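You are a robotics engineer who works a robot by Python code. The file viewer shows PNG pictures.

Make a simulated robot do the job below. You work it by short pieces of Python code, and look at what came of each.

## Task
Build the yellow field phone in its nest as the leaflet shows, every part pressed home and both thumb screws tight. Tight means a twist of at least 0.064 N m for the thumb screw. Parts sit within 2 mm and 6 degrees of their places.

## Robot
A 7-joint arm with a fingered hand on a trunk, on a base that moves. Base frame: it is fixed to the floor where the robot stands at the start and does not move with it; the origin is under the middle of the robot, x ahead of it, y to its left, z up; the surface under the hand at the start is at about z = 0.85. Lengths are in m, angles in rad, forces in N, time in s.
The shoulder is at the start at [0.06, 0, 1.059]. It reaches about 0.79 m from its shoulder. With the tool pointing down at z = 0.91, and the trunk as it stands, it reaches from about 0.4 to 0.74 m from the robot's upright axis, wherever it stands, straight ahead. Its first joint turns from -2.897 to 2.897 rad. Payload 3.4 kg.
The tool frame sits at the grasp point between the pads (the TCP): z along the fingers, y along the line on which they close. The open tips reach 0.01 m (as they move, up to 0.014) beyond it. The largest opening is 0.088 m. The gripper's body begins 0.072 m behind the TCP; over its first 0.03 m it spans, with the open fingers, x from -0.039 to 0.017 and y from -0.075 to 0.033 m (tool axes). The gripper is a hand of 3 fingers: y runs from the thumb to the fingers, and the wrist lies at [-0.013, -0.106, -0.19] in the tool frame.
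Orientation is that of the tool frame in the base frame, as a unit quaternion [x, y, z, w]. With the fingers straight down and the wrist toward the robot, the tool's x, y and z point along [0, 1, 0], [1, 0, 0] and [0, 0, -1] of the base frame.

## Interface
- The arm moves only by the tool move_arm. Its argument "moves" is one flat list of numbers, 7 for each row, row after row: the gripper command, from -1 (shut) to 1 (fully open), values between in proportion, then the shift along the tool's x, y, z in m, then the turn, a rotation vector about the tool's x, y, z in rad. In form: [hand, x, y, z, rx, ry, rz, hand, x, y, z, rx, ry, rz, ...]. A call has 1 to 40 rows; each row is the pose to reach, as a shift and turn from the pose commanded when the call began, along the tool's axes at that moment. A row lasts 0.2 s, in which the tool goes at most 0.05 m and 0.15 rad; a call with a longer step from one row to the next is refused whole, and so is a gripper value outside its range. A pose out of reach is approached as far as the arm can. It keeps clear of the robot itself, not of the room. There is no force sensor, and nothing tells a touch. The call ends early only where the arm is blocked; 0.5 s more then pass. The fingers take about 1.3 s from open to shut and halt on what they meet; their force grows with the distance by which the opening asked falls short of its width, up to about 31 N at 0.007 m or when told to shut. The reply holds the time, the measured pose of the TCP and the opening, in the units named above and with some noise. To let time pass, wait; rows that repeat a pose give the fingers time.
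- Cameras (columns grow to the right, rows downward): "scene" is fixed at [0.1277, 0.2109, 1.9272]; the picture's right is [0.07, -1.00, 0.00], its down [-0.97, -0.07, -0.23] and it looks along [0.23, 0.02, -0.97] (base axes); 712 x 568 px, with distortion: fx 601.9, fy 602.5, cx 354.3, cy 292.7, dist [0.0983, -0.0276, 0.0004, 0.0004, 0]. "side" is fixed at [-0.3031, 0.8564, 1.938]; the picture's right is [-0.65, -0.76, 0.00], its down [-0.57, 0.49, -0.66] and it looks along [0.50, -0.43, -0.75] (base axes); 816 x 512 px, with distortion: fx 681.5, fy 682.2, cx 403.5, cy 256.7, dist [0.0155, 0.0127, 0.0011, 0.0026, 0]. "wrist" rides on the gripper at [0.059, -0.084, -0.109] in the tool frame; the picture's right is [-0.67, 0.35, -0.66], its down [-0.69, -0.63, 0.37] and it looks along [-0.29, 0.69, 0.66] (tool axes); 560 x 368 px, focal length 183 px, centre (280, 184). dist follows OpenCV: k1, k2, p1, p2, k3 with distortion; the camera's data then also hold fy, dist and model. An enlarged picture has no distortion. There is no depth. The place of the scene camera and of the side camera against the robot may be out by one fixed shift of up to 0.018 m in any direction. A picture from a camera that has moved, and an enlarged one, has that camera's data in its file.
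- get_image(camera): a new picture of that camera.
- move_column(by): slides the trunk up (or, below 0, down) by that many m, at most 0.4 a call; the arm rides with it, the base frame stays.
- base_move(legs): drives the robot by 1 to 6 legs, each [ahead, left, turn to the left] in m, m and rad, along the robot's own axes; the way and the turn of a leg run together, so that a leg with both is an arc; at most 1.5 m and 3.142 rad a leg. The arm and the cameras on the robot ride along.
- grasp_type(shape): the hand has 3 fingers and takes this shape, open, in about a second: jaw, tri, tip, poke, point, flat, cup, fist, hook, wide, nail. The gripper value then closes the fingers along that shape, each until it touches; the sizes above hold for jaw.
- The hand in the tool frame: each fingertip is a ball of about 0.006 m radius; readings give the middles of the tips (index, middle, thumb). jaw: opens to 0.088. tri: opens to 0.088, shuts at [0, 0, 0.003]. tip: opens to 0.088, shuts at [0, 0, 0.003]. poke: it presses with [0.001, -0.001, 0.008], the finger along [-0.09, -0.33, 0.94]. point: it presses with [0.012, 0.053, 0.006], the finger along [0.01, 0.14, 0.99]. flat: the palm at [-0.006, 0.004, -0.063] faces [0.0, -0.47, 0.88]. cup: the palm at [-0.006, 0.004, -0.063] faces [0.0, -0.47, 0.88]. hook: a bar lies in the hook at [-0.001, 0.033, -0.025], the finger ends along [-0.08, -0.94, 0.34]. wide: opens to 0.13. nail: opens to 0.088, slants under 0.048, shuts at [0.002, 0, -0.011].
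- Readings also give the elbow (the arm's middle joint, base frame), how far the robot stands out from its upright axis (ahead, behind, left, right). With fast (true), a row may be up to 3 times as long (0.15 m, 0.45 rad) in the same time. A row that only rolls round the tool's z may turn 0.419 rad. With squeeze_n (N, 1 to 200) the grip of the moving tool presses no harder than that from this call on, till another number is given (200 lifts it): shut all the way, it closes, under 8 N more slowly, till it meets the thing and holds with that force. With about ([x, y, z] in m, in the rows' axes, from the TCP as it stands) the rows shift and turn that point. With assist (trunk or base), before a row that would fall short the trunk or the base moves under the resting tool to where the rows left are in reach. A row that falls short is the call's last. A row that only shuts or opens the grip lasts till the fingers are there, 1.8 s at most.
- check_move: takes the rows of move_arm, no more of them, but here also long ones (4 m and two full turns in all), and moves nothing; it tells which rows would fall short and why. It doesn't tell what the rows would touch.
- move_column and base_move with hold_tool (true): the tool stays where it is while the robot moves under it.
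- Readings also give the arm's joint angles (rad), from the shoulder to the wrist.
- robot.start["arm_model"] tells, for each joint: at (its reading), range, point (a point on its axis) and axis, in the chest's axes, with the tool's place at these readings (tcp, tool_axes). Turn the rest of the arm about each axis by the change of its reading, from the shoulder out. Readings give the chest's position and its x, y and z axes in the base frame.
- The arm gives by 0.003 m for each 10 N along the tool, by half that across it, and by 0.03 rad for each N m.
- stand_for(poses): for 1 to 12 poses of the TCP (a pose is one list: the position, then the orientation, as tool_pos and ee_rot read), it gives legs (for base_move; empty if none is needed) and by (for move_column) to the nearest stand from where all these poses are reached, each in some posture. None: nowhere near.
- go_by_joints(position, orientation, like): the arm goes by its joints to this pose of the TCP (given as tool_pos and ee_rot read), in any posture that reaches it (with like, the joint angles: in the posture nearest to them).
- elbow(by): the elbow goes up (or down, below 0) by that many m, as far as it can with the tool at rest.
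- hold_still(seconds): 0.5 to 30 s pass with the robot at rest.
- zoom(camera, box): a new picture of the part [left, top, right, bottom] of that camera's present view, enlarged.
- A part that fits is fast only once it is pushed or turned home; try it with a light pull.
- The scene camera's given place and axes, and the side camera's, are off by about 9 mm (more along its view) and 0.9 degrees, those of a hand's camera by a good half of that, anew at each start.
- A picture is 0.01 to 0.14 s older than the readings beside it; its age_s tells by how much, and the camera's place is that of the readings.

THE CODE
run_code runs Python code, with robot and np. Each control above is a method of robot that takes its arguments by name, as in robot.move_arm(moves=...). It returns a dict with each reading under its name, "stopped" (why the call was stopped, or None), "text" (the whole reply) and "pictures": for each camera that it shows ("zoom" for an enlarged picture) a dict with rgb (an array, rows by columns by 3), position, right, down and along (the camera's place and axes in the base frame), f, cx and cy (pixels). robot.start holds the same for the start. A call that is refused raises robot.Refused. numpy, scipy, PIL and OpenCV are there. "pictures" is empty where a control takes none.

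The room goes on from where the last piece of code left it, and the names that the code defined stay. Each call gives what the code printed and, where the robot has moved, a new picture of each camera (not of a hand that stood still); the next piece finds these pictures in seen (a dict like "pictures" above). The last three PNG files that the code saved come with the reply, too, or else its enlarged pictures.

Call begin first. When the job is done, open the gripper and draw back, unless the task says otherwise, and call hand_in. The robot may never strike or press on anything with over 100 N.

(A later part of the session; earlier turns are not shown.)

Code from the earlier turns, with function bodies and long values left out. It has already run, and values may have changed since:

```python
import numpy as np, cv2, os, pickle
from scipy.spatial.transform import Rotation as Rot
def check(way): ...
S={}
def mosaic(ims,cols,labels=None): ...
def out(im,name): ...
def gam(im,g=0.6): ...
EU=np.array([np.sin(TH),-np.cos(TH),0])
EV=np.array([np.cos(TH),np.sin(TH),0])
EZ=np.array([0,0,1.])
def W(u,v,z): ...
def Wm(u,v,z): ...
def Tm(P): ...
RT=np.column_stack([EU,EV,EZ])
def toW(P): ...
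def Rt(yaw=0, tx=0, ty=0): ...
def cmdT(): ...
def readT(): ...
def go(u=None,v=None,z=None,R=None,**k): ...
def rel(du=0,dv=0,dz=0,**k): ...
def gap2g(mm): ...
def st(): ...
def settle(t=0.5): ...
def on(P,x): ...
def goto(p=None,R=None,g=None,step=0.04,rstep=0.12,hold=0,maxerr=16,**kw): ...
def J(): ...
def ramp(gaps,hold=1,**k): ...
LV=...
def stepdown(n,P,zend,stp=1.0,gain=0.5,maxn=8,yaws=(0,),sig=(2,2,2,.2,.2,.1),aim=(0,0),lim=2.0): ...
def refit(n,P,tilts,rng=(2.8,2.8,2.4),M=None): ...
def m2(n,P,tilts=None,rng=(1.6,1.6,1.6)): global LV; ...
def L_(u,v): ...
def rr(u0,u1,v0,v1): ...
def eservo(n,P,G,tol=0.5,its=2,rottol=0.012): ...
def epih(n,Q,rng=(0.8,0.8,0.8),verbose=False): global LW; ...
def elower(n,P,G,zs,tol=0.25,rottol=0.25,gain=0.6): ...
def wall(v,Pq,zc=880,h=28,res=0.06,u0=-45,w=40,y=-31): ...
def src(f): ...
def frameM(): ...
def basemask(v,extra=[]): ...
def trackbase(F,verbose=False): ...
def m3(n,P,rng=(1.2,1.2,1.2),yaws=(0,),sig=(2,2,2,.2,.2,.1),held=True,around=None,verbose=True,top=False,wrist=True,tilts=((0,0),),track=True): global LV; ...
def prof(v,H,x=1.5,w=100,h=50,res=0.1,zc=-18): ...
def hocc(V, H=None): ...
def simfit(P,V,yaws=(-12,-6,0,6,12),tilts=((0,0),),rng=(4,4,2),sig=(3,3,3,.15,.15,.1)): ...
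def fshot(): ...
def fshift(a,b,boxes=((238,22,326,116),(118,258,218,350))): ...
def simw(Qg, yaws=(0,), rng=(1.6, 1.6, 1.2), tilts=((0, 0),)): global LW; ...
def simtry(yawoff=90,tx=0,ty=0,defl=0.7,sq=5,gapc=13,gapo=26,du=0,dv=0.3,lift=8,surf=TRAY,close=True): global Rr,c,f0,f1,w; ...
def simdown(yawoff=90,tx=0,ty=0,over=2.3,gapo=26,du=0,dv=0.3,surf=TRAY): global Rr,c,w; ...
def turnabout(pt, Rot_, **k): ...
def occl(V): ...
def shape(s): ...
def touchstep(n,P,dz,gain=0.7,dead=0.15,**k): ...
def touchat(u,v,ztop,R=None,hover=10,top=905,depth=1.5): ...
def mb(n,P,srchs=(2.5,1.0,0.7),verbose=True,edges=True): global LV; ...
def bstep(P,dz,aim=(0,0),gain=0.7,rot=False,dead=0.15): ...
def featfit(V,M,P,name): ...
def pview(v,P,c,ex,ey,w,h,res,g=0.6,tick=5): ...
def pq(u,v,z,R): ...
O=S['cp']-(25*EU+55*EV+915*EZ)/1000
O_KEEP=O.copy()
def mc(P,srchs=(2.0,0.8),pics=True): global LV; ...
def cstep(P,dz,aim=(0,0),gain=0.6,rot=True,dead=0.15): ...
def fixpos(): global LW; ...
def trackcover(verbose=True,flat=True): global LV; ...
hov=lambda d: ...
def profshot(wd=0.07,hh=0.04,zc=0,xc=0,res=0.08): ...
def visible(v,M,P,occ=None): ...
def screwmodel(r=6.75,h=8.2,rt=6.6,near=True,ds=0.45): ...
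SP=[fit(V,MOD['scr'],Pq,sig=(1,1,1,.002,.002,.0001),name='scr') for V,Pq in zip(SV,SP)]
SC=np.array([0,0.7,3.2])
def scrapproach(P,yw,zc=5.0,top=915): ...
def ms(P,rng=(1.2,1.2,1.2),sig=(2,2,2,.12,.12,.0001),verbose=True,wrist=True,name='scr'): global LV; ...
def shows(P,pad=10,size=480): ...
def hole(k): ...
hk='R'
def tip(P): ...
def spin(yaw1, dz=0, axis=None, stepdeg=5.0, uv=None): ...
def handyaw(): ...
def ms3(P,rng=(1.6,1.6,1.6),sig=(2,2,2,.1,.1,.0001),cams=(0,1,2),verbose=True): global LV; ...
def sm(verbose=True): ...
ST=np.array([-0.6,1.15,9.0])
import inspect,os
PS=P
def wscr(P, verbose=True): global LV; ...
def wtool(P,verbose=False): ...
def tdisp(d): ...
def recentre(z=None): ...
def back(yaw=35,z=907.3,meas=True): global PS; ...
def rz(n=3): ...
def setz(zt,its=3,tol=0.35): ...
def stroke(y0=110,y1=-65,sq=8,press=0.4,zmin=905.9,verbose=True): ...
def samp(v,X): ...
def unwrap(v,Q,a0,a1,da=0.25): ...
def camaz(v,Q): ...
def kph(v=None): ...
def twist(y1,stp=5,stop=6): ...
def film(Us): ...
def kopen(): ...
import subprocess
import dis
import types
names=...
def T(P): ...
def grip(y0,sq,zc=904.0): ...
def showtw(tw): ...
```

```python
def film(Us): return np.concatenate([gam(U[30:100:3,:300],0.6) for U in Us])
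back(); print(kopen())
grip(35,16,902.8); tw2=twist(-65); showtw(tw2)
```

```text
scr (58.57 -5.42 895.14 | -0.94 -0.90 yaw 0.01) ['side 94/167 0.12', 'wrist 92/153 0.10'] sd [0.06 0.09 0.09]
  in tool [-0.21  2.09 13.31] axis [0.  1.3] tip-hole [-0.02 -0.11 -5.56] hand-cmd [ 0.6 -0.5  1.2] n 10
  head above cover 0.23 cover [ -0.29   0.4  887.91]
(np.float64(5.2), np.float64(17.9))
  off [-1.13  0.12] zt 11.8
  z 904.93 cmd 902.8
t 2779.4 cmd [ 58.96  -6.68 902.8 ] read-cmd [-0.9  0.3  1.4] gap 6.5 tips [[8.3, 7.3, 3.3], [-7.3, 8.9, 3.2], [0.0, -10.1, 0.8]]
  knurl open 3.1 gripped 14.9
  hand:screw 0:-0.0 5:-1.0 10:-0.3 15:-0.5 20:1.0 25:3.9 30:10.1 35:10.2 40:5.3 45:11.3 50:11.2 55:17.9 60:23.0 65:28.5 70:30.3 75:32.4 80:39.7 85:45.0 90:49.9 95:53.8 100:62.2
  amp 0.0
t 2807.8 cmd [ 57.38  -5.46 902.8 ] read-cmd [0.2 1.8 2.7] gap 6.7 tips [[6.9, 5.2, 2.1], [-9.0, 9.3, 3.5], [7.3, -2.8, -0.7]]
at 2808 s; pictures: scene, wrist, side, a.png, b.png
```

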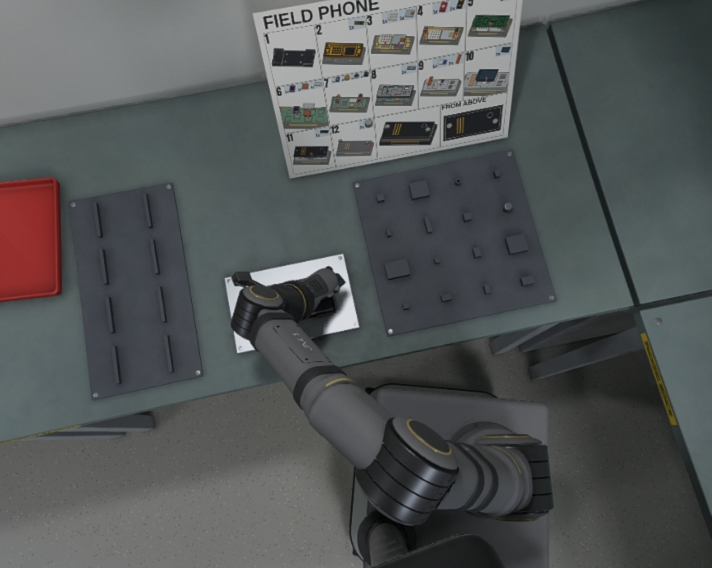

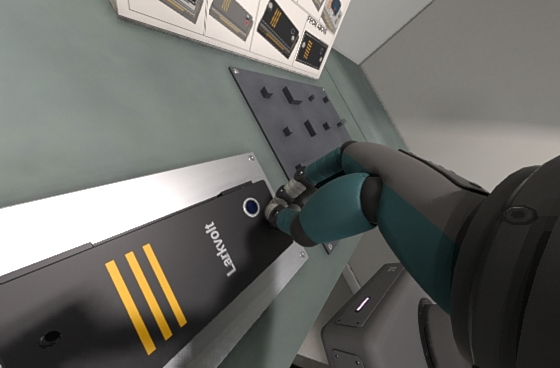

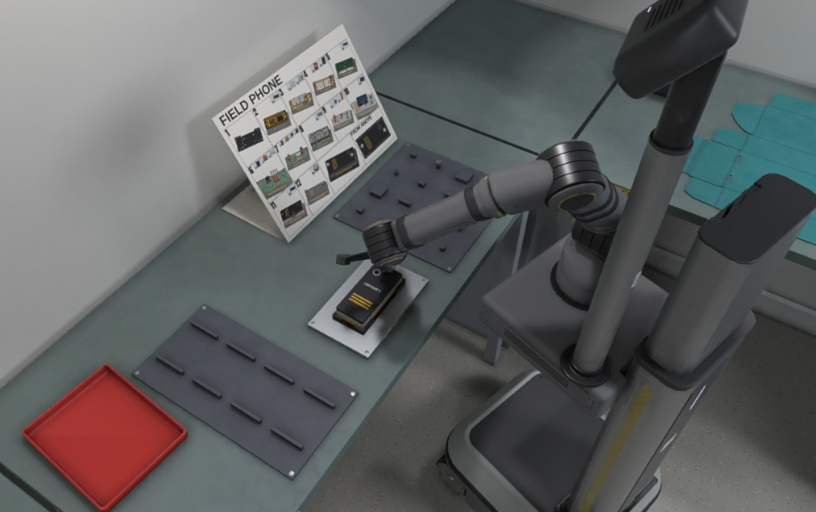

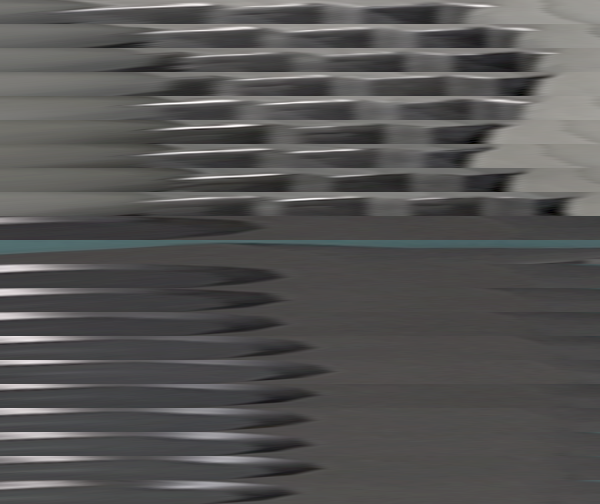

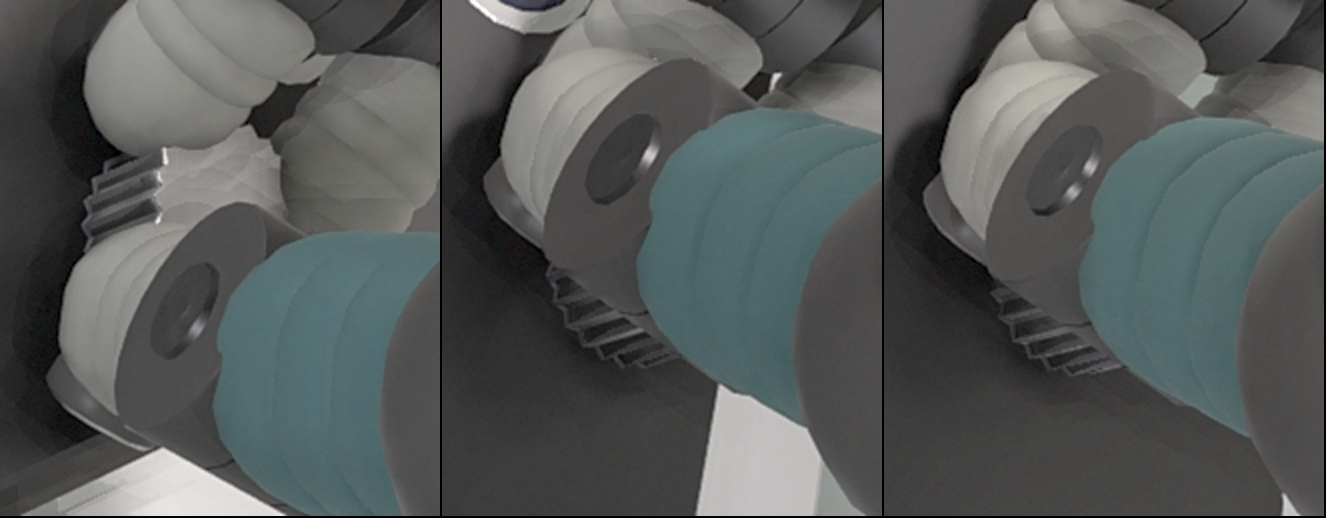

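```python
J(); print(S['r']['elbow'])
back(); print(kopen()); J(); print(S['r']['elbow']); shows(PS)
out(mosaic([cv2.resize(gam(v.rgb[110:368,60:280],0.6),None,fx=1.4,fy=1.4,interpolation=cv2.INTER_CUBIC) for v in tw2[2][:10]],5),'b.png')
```

```text
joints [-1.677, 0.548, -0.707, 1.778, -0.298, 1.145, 2.011]
[0.112, 0.1562, 1.2439]
scr (58.59 -6.04 894.97 | -0.56 -0.61 yaw 0.01) ['side 107/166 0.10', 'wrist 92/159 0.11'] sd [0.06 0.09 0.08]
  in tool [-0.55  2.04 13.74] axis [0.2 0.6] tip-hole [-0.02  0.04 -5.73] hand-cmd [ 0.3 -1.3  1.4] n 10
  head above cover 0.06 cover [ -0.29  -0.23 887.91]
(np.float64(13.8), np.float64(24.3))
joints [-1.038, 0.052, -0.272, 2.309, 0.6, 0.173, -0.696]
[0.1402, 0.0352, 1.293]
at 2817 s; pictures: scene, wrist, side, a.png, b.png
```

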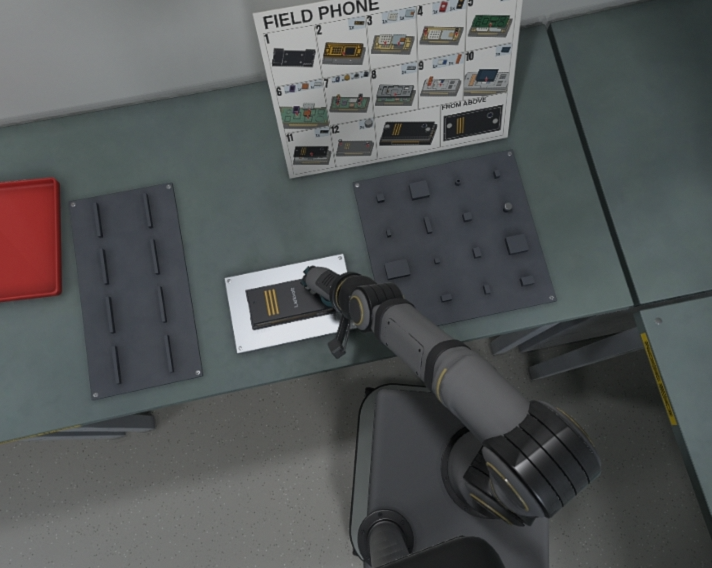

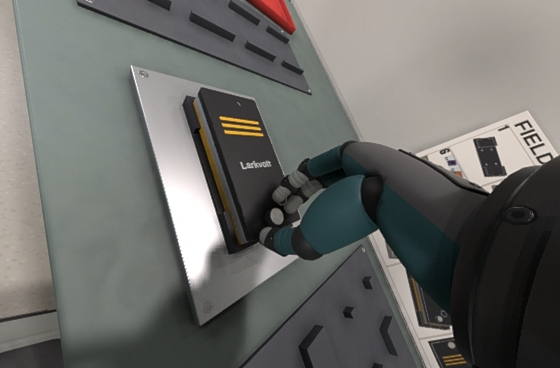

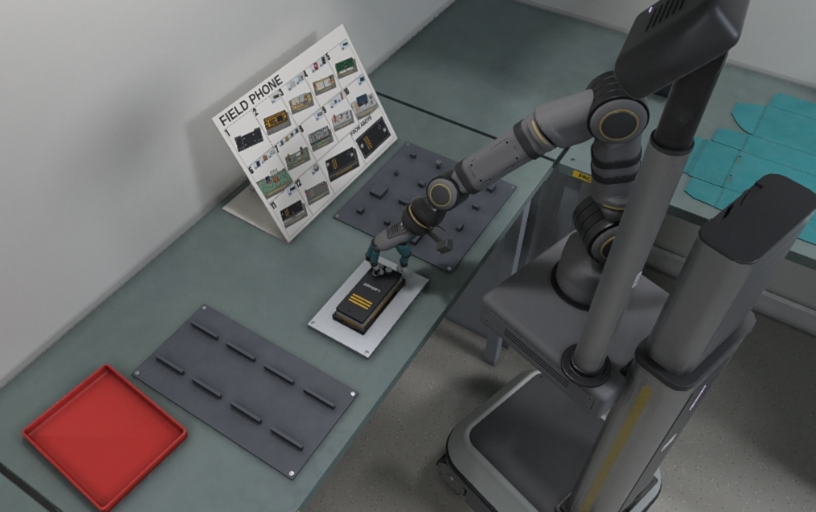

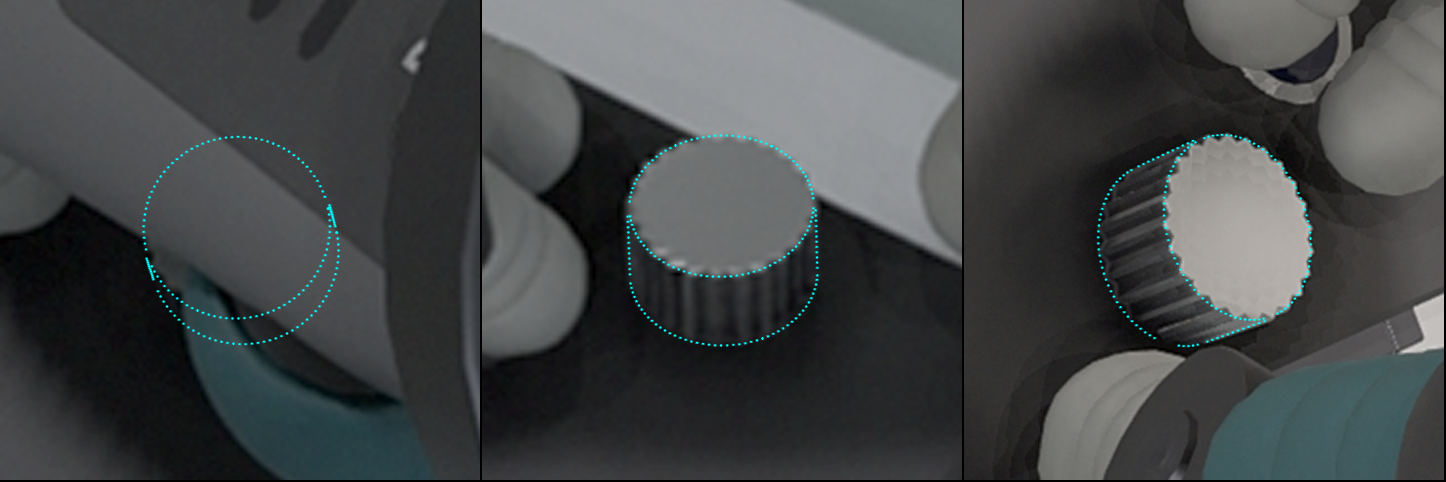

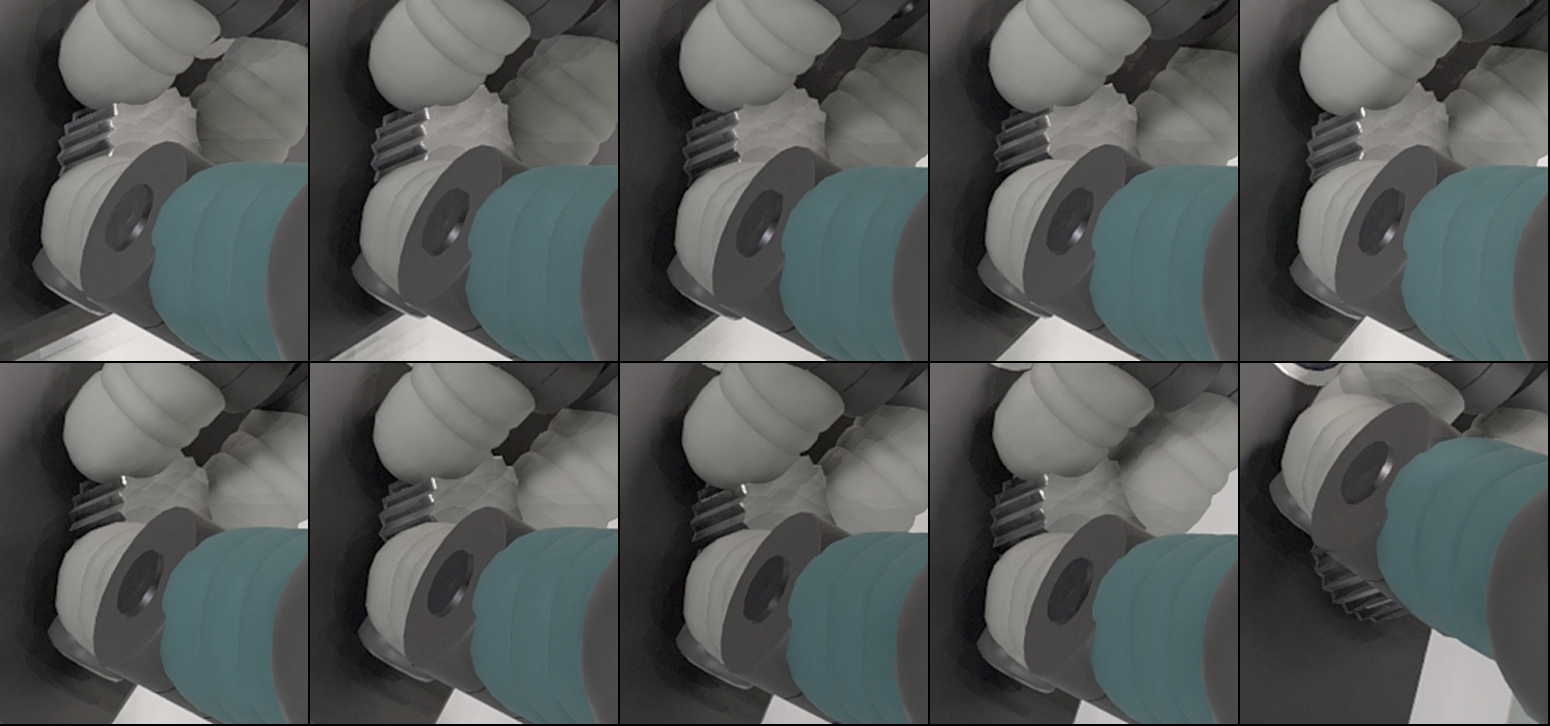

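```python
PSR=PS; KN={'R':[1.4,4.9,5.2,13.8]}
go(z=935,step=0.01); settle()
print(SP[1][1], SC)
R60=Rt(60); print(check([(Wm(240,40,935),R60),(Wm(420,90,935),R60),(Wm(420,90,876),R60)]))
```

```text
[420.0313  90.5486 866.6587] [0.  0.7 3.2]
every row is in reach
fingertips at the last pose, as now bent (base frame): [[0.562, -0.009, 0.874], [0.577, -0.013, 0.874], [0.561, -0.047, 0.875]]
at 2818 s; pictures: scene, wrist, side
```

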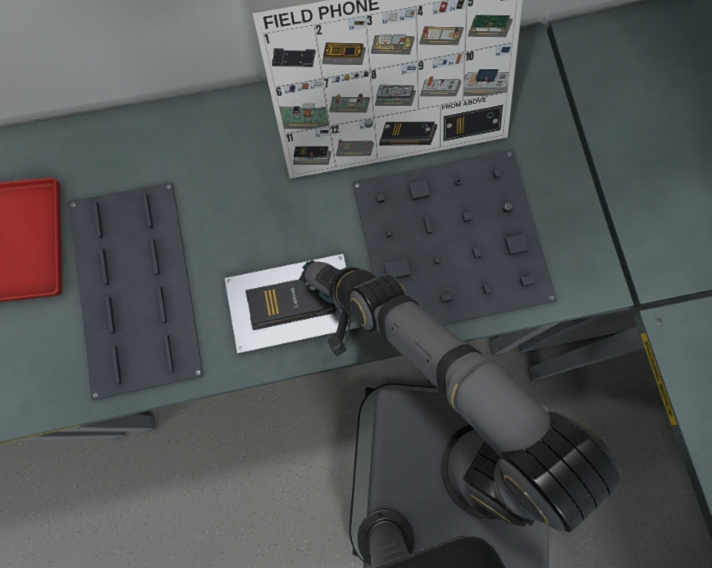

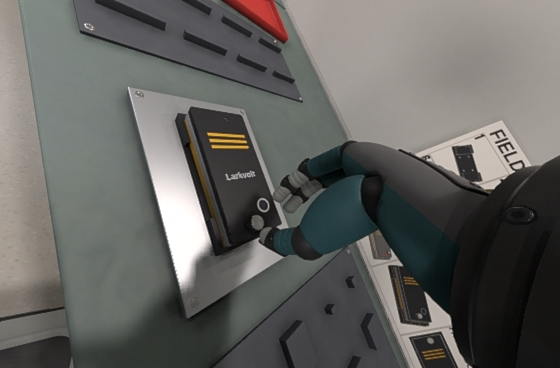

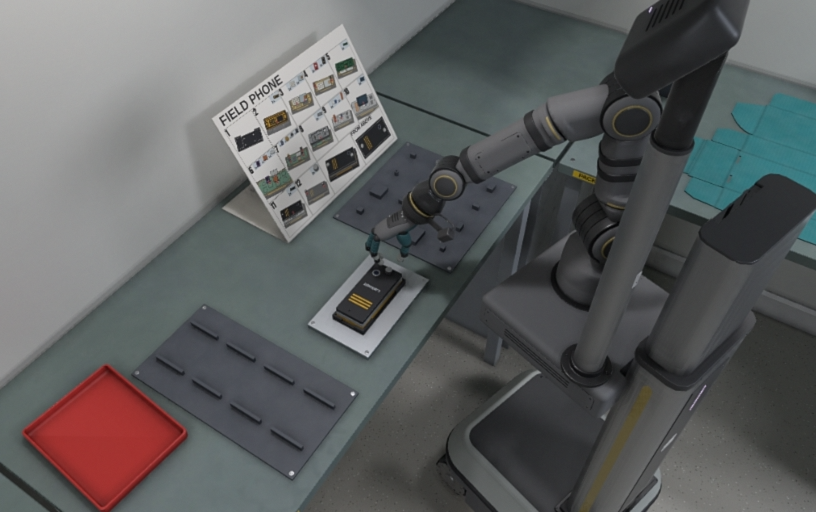

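```python
go(240,40,935,R60,step=0.025); go(418,90,935,R60,step=0.025); settle(); J()
w2=scrapproach(SP[1],60,zc=5.0,top=915); J()
P2=ms(SP[1]); shows(P2)
```

```text
joints [-0.175, 0.693, -0.663, 1.436, 1.059, 1.429, -2.065]
servo 1 d=[-0.35  0.51  0.27] rot(mrad)=[ 0.8  1.9 -0.1]
servo 3 d=[-0.21  0.21  0.08] rot(mrad)=[0.8 0.2 1.5]
t 2831.8 cmd [419.58  92.5  873.35] read-cmd [ 0.6 -0.7  1. ] gap 25.5 tips [[7.5, 18.4, 3.1], [-7.4, 17.7, 2.8], [0.5, -19.1, 1.8]]
tips in part [[7.4, 18.0, 5.2], [-7.5, 17.3, 5.5], [0.4, -19.5, 6.5]]
joints [-0.157, 0.803, -0.625, 1.477, 1.131, 1.342, -2.173]
scr (420.19 90.71 866.58 | 1.35 -0.68 yaw -0.01) ['scene 125/167 0.08', 'side 105/166 0.11'] sd [0.09 0.08 0.12]
  wrist (419.84 91.08 867.91 | -0.81 -0.52 yaw 0.01) ['wrist 105/165 0.08'] sd [0.17 0.35 0.39]
  in tool [0.38 0.03 7.89] axis [-0.5  0.9]
at 2832 s; pictures: scene, wrist, side, a.png
```

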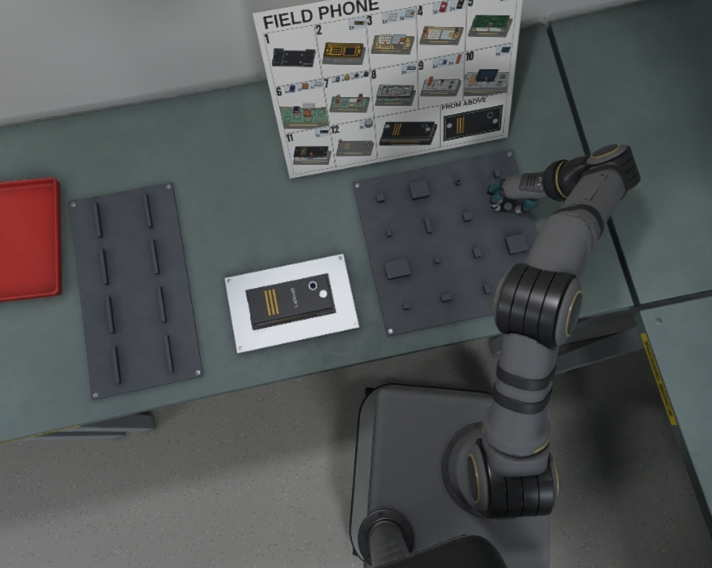

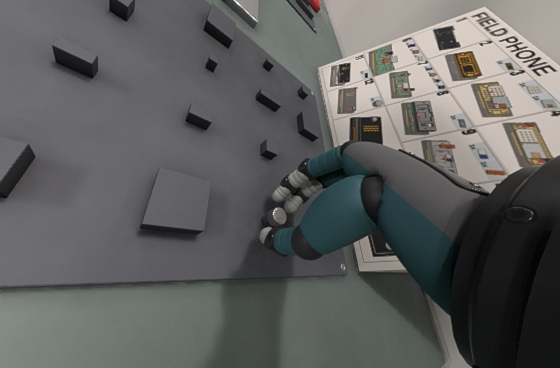

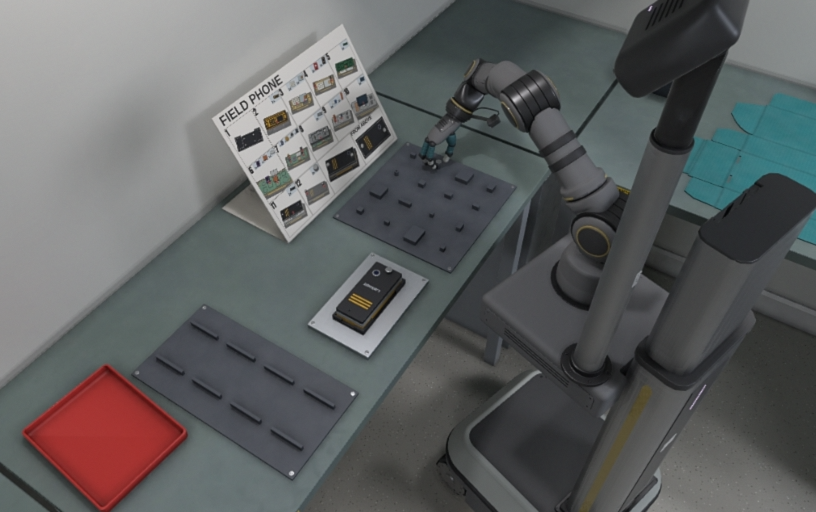

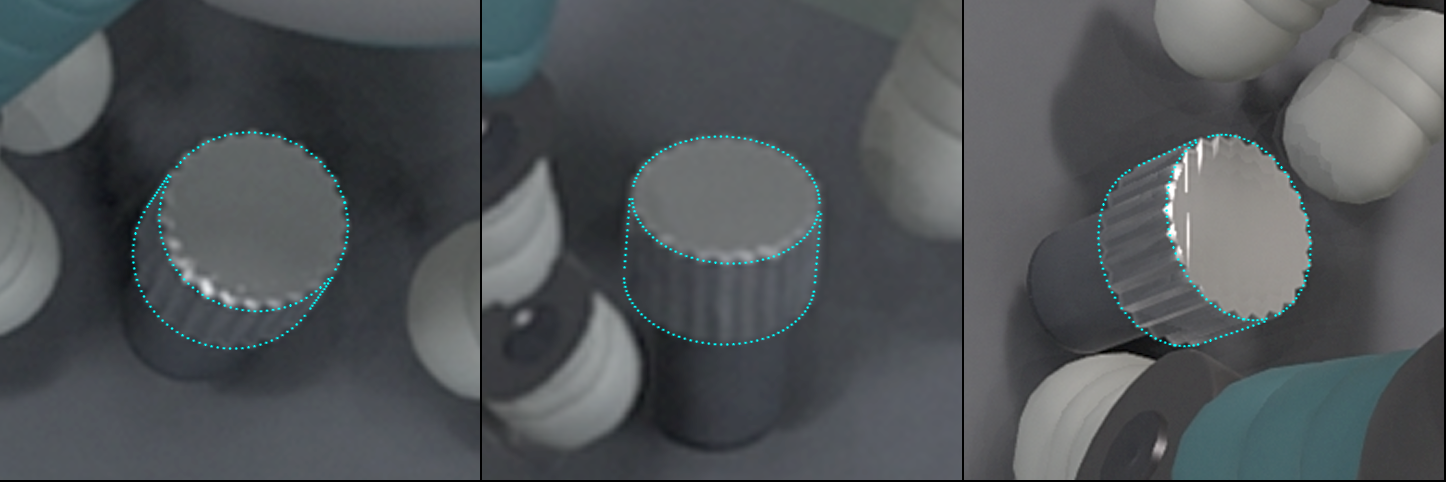

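```python
PS=(np.eye(3),P2[1].copy()); d=tdisp(wtool(PS)-ST); print(d.round(2))
rel(dz=1.5,step=0.001); rel(dz=-1.0,step=0.001); settle(); st(); z0=cmdT()[1][2]; e0=rz(4)-z0; print('free read-cmd %.2f'%e0)
ramp([17],hold=3,squeeze_n=8); goto(g=gap2g(4),hold=5,squeeze_n=8); st(); r0=rz(4); a=fshot(); FI=[a]; print('gripped read-cmd %.2f'%(r0-z0))
def scrshift(a,b): return fshift(a,b,boxes=((104,180,170,222),(112,95,200,165),(95,245,160,320)))
for i in range(1,8):
    rel(dz=-1,step=0.001); settle(); r_=rz(3); b=fshot(); FI.append(b)
    print(i,'give %.2f'%(r_-cmdT()[1][2]-e0),'hand sank %.2f'%(r0-r_),'px',scrshift(a,b),(np.array(S['r']['fingertips'])*1000).round(1).tolist())
    if r0-r_>3.0: break
out(mosaic([cv2.resize(gam(v.rgb[80:368,60:300],0.6),None,fx=1.4,fy=1.4,interpolation=cv2.INTER_CUBIC) for v in FI],4),'b.png')
ramp([14,24],hold=3); st(); print('free read-cmd %.2f'%(rz(4)-cmdT()[1][2]))
```

```text
[ 0.51 -1.39]
t 2834.0 cmd [419.58  92.5  873.85] read-cmd [-0.1 -0.6  0.1] gap 25.5 tips [[7.5, 18.4, 3.1], [-7.4, 17.7, 2.8], [0.5, -19.1, 1.8]]
free read-cmd 0.15
t 2839.5 cmd [419.58  92.5  873.85] read-cmd [ 0.2 -0.9  0.2] gap 9.0 tips [[6.5, 11.1, 3.6], [-6.4, 10.6, 2.1], [-0.9, -9.8, 2.2]]
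gripped read-cmd 0.17
1 give 1.07 hand sank -0.04 px [(2.3, -1.9, 0.8), (4.2, 0.2, 0.78), (-2.3, -4.2, 0.97)] [[7.2, 10.9, 2.2], [-8.0, 9.7, 2.8], [0.2, -10.3, 2.2]]
2 give 1.80 hand sank 0.22 px [(1.2, -0.6, 0.85), (-2.8, 4.0, 0.65), (-3.0, -2.3, 0.97)] [[7.3, 10.1, 4.1], [-8.0, 9.7, 2.8], [0.2, -10.3, 2.2]]
3 give 2.60 hand sank 0.42 px [(3.5, 2.3, 0.79), (-0.9, 6.4, 0.7), (-0.2, 0.9, 0.95)] [[7.1, 10.6, 2.7], [-8.0, 9.7, 2.8], [-0.9, -10.3, 1.9]]
4 give 3.30 hand sank 0.73 px [(4.7, 2.7, 0.78), (0.1, 7.2, 0.6), (-0.2, 1.6, 0.95)] [[7.1, 10.6, 2.7], [-8.0, 9.7, 2.8], [-0.9, -10.3, 1.9]]
5 give 4.20 hand sank 0.83 px [(7.0, 0.8, 0.8), (3.0, 9.1, 0.39), (0.3, 2.3, 0.95)] [[7.1, 10.6, 2.7], [-8.2, 7.6, 3.3], [-0.9, -10.3, 1.9]]
6 give 3.63 hand sank 2.39 px [(13.9, 1.8, 0.79), (-2.1, 7.9, 0.4), (-1.7, 4.0, 0.98)] [[6.5, 9.6, 2.9], [-8.7, 9.2, 1.7], [-0.9, -10.3, 1.9]]
7 give 2.83 hand sank 4.19 px [(-17.8, -11.7, 0.21), (-0.7, 6.2, 0.39), (-1.0, 2.3, 0.99)] [[6.5, 9.6, 2.9], [-8.6, 9.3, 2.7], [-1.4, -9.7, 1.7]]
t 2857.1 cmd [419.58  92.5  866.85] read-cmd [-0.3 -0.4  0.8] gap 23.9 tips [[7.2, 18.6, 3.0], [-8.2, 17.3, 3.0], [0.1, -18.5, 3.1]]
free read-cmd 0.85
at 2859 s; pictures: scene, wrist, side, b.png
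```

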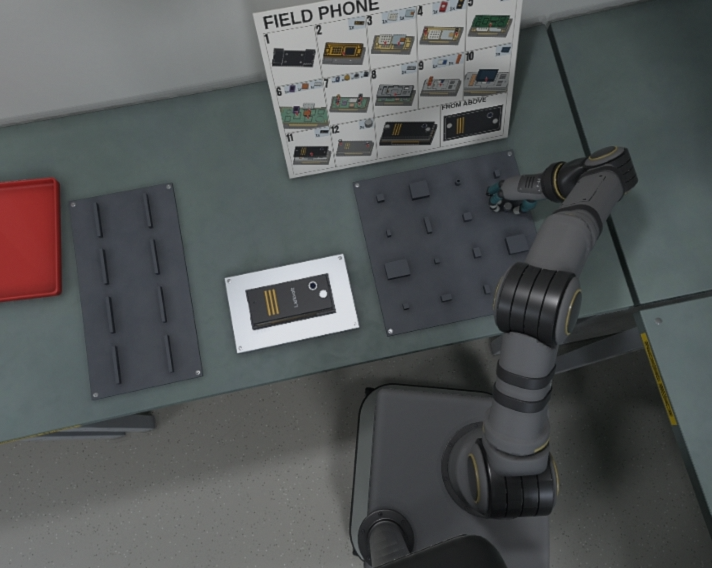

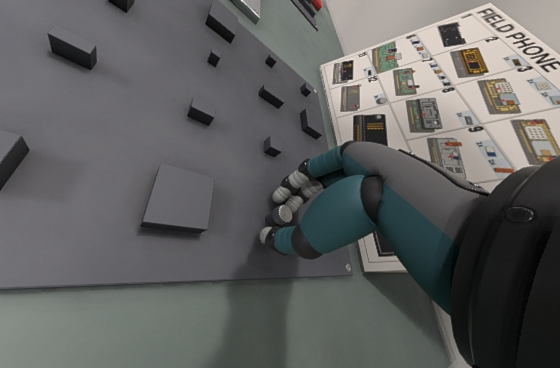

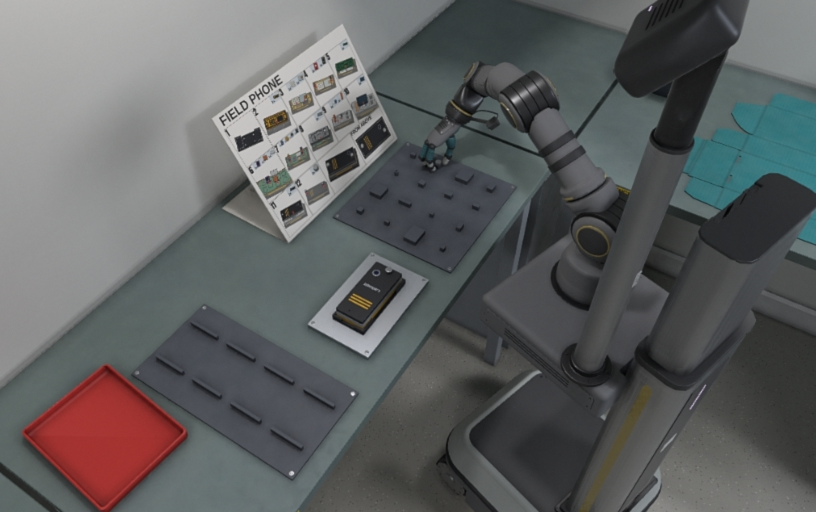

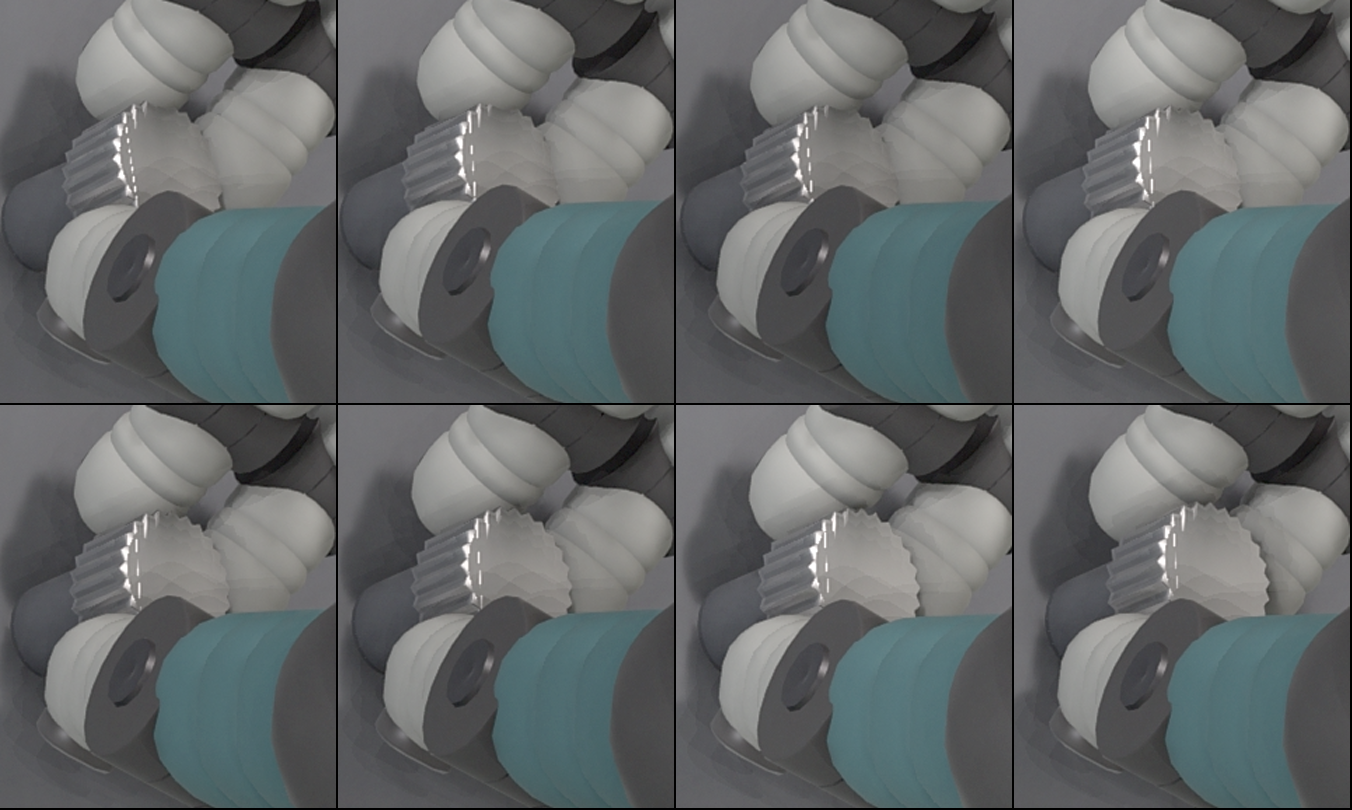

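```python
go(z=877,step=0.003); go(z=874.3,step=0.001); settle(); st()
P2=ms(SP[1]); tT=LV[2].T[1]; c_=np.array([59,-84,-109.]); 
d=tdisp(tT-ST); print(d.round(2))
if np.linalg.norm(d)>0.7: rel(du=0.7*d[0],dv=0.7*d[1],step=0.001); settle(); P2=ms(SP[1])
ramp([17],hold=3,squeeze_n=8); goto(g=gap2g(4),hold=5,squeeze_n=8); st(); P2=ms(SP[1])
rel(dz=4,step=0.001); rel(dz=10,step=0.002); settle(); st()
P2=ms((np.eye(3),SP[1][1]+[0,0,14]),rng=(2,2,2)); shows(P2,pad=40)
```

```text
t 2861.1 cmd [419.58  92.5  874.3 ] read-cmd [ 1.  -0.7  0.9] gap 23.9 tips [[7.2, 18.6, 3.0], [-8.2, 17.3, 3.0], [0.1, -18.5, 3.1]]
scr (419.71 91.14 866.57 | 1.19 -0.61 yaw -0.01) ['scene 128/167 0.07', 'side 113/166 0.09'] sd [0.08 0.08 0.12]
  wrist (420.35 92.31 865.36 | -0.83 -0.30 yaw 0.01) ['wrist 115/165 0.11'] sd [0.18 0.36 0.41]
  in tool [0.26 1.82 9.81] axis [-0.5  0.7]
[-1.   -0.41]
scr (419.74 91.15 866.53 | 1.14 -0.59 yaw -0.01) ['scene 126/167 0.07', 'side 117/166 0.09'] sd [0.09 0.08 0.11]
  wrist (418.11 93.21 865.65 | -0.38 -0.27 yaw 0.01) ['wrist 105/165 0.08'] sd [0.19 0.35 0.41]
  in tool [-0.57  1.33 10.47] axis [-0.1  0.5]
t 2865.8 cmd [418.88  92.21 874.3 ] read-cmd [ 0.6 -0.6  0.3] gap 9.2 tips [[7.6, 10.1, 2.6], [-7.1, 8.4, 3.1], [0.4, -9.9, 1.5]]
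scr (419.49 91.22 867.01 | -0.67 -5.65 yaw 0.04) ['scene 62/108 0.10', 'side 52/104 0.08'] sd [0.19 0.12 0.19]
  wrist (418.34 92.79 866.85 | -2.06 -6.32 yaw 0.18) ['wrist 53/108 0.10'] sd [0.31 0.5  0.58]
  in tool [-0.21  1.36  9.36] axis [1.4 6.6]
t 2868.7 cmd [418.88  92.21 888.3 ] read-cmd [ 0.2 -1.4 -0.9] gap 9.4 tips [[7.6, 10.1, 2.6], [-7.1, 8.4, 3.1], [0.4, -9.9, 1.5]]
scr (418.50 90.92 879.97 | -0.72 -5.38 yaw 0.03) ['scene 55/109 0.14', 'side 58/106 0.08'] sd [0.19 0.11 0.19]
  wrist (416.90 92.75 877.99 | -2.36 -5.22 yaw 0.19) ['wrist 40/85 0.09'] sd [0.35 0.53 0.61]
  in tool [-0.67  2.52 10.34] axis [0.6 5.7]
at 2869 s; pictures: scene, wrist, side, a.png
```

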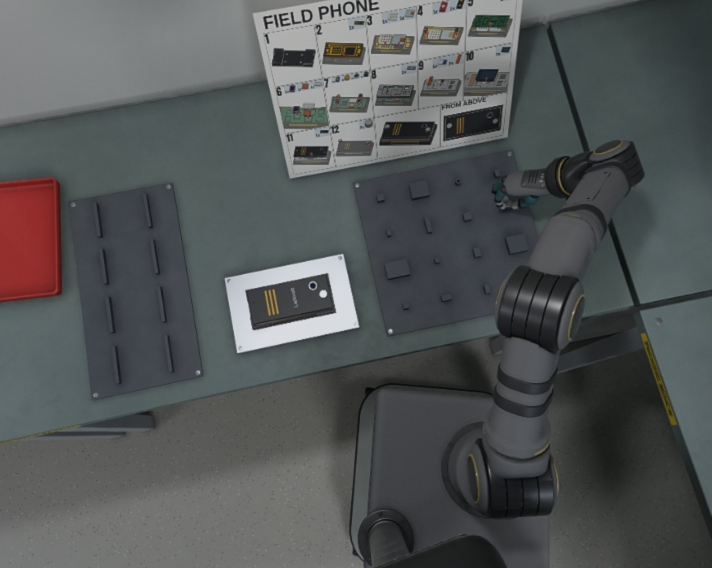

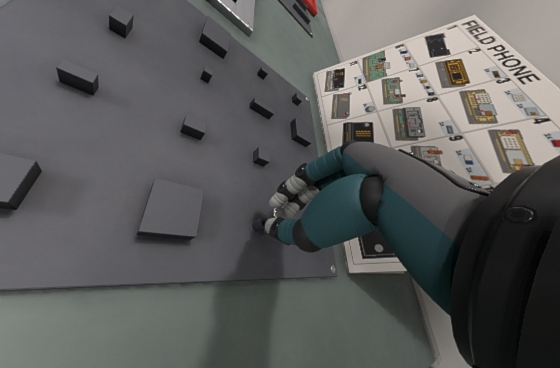

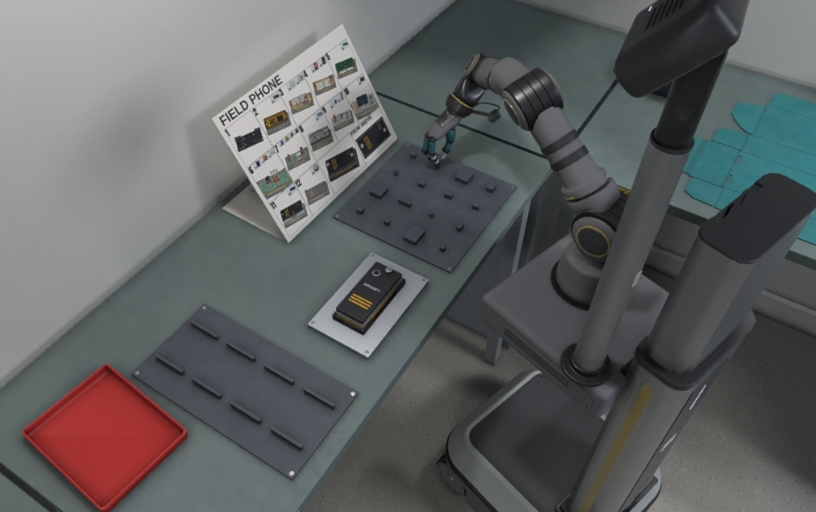

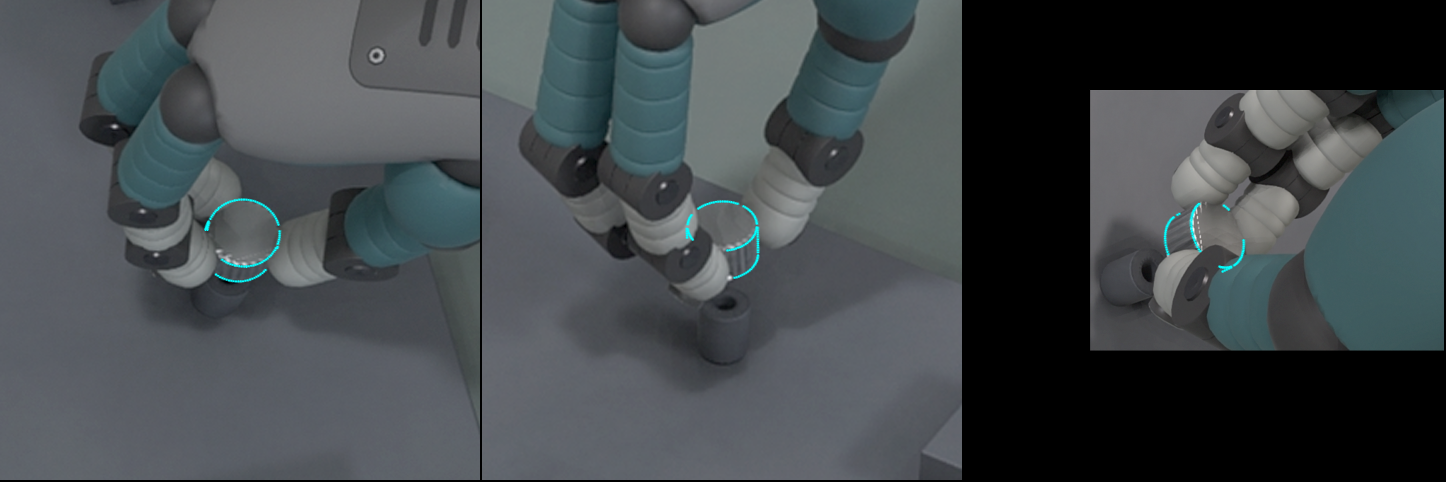

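```python
go(z=935,step=0.008); hk='L'; h=hole(hk); print(h)
R35=Rt(35); print(check([(Wm(240,40,935),R60),(Wm(58,0,935),R35),(Wm(h[0],h[1],935),R35)]))
go(240,40,935,R60,step=0.02); go(58,0,935,R35,step=0.02,rstep=0.06); go(h[0],h[1],935,R35,step=0.02); settle(); J(); S['yaw']=handyaw(); print(S['yaw'])
print(check([(Wm(h[0],h[1],906),Rt(y)) for y in list(range(35,121,15))+list(range(110,-76,-15))]))
go(z=917,step=0.005); settle(); st()
trackcover(); ST_L=np.array([-0.5,1.8,10.0])
H=fixpos(); P2=ms3((np.eye(3),on(H,ST_L)),rng=(1.6,1.6,1.6),sig=(2,2,2,.12,.12,.0001)); shows(P2,pad=30)
```

```text
[-60.3434   5.7697 894.9057]
every row is in reach
fingertips at the last pose, as now bent (base frame): [[0.349, 0.42, 0.933], [0.359, 0.41, 0.933], [0.341, 0.399, 0.934]]
joints [-1.393, 0.269, -0.386, 1.948, 0.035, 0.298, 0.115]
35.00000000000006
every row is in reach
fingertips at the last pose, as now bent (base frame): [[0.36, 0.404, 0.904], [0.348, 0.396, 0.904], [0.341, 0.416, 0.905]]
t 2879.6 cmd [-60.34   5.77 917.  ] read-cmd [-0.8 -1.4  1.6] gap 7.8 tips [[7.6, 10.1, 2.6], [-7.1, 8.4, 3.1], [0.0, -11.2, 2.2]]
cover (-0.27 -0.19 887.87 | 0.02 0.10 yaw 0.08) ['scene 1/1 0.02', 'side 8/8 0.01'] sd [0.08 0.07 0.13] [0.18 0.15 0.07]
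scr (-60.52 5.16 909.33 | -2.99 -0.98 yaw 0.03) ['scene 0/117 9.00', 'side 50/96 0.12', 'wrist 46/108 0.11'] sd [0.1  0.17 0.16]
  in tool [-0.11  0.51  8.89] axis [-1.1  3.2] tip-hole [-0.09 -0.92  8.67] hand-cmd [ 0.  -1.1  1.2] n 10
at 2880 s; pictures: scene, wrist, side, a.png
```

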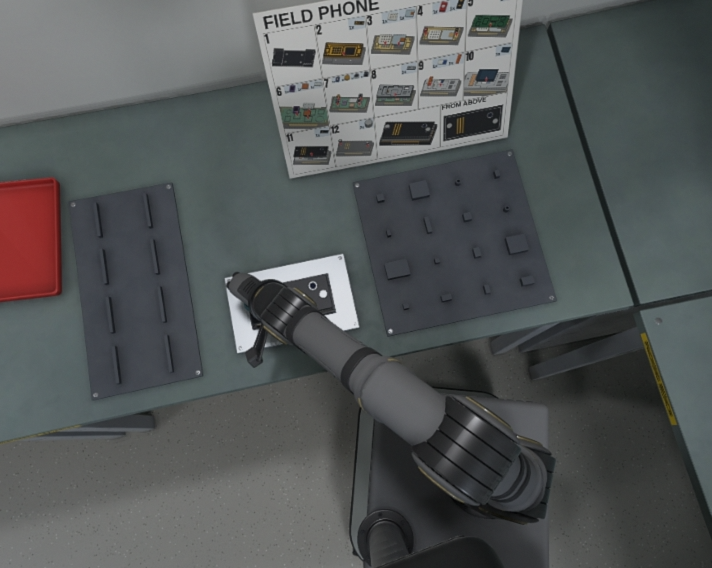

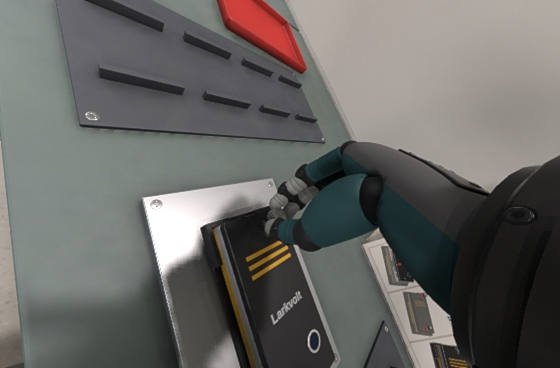

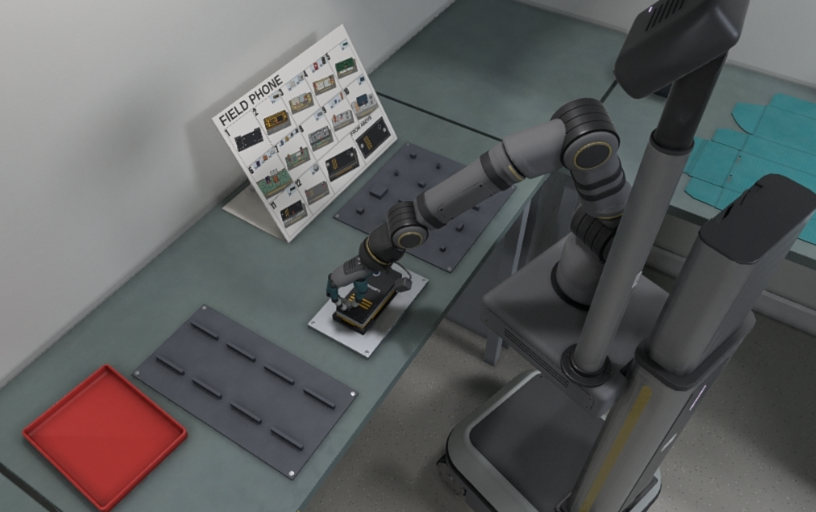

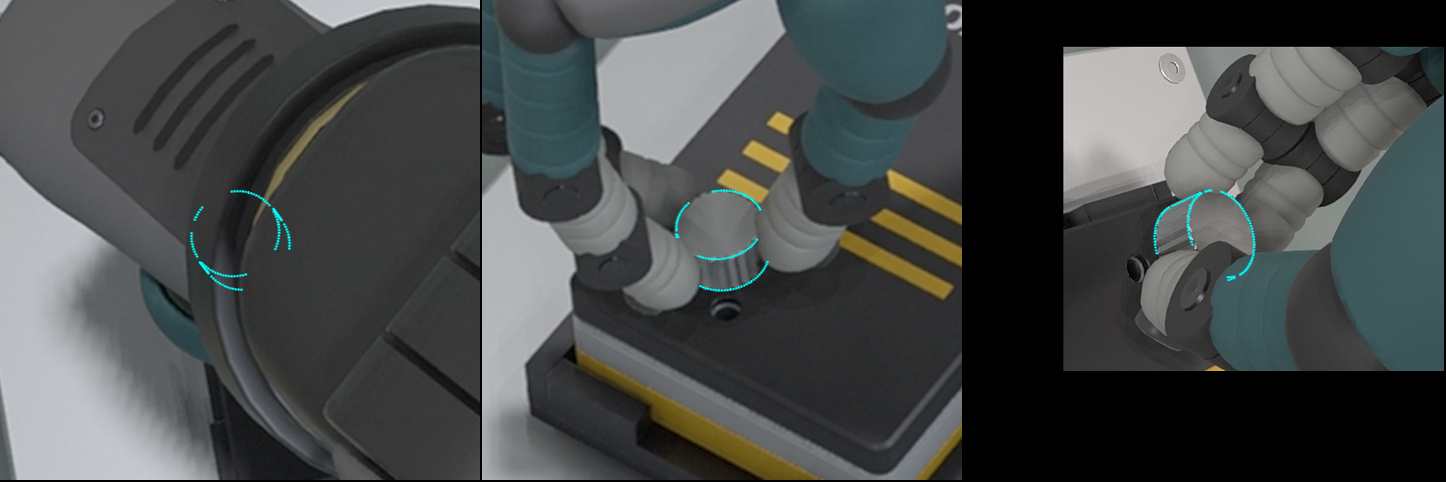

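```python
ST_R=ST.copy(); ST=np.array([-0.2,0.8,9.1])
def upright(P,frac=1.0,dz=0,cen=True):
    ax=P[0][:,2]; rv=np.cross(ax,[0,0,1.])*frac; Rr=Rot.from_rotvec(rv).as_matrix(); C=cmdT(); tp=tip(P); h=hole(hk)
    t=Rr@(C[1]-tp)+tp+(np.r_[h[:2]-tp[:2],dz] if cen else [0,0,dz]); p_,R_=toW((Rr@C[0],t)); goto(p_,R_,step=0.002,rstep=0.02); settle()
def holeview(P):
    ims=[]
    for v in LV[1:]:
        h=hole(hk); im=gam(v.plane(Wm(*h),RT[:,0],RT[:,1],0.016,0.016,0.00004),0.55); c=im.shape[0]//2
        for a_ in range(0,360,15): cv2.circle(im,(int(c+2.1/0.04*np.cos(np.radians(a_))),int(c+2.1/0.04*np.sin(np.radians(a_)))),1,(0,255,255),-1)
        ims.append(im)
    out(mosaic(ims,2),'b.png')
holeview(P2); import shutil; shutil.copy('b.png','c.png') if os.path.exists('b.png') else None
upright(P2,1.1,dz=-5.5); st()
H=fixpos(); P2=ms3((np.eye(3),on(H,ST)),rng=(1.2,1.2,1.2),sig=(2,2,1,.12,.12,.0001),cams=(1,2)); shows(P2,pad=20)
```

```text
t 2881.5 cmd [-59.99   5.92 911.53] read-cmd [0.5 0.4 0.3] gap 7.8 tips [[7.6, 10.1, 2.6], [-7.1, 8.4, 3.1], [0.0, -11.2, 2.2]]
scr (-60.12 6.03 903.31 | 0.14 -0.93 yaw -0.00) ['side 67/107 0.11', 'wrist 50/109 0.08'] sd [0.09 0.16 0.14]
  in tool [-0.09  0.65  8.97] axis [0.  3.6] tip-hole [0.3  0.26 2.64] hand-cmd [ 0.3 -1.   0.7] n 9
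at 2882 s; pictures: scene, wrist, side, b.png, c.png, a.png
```

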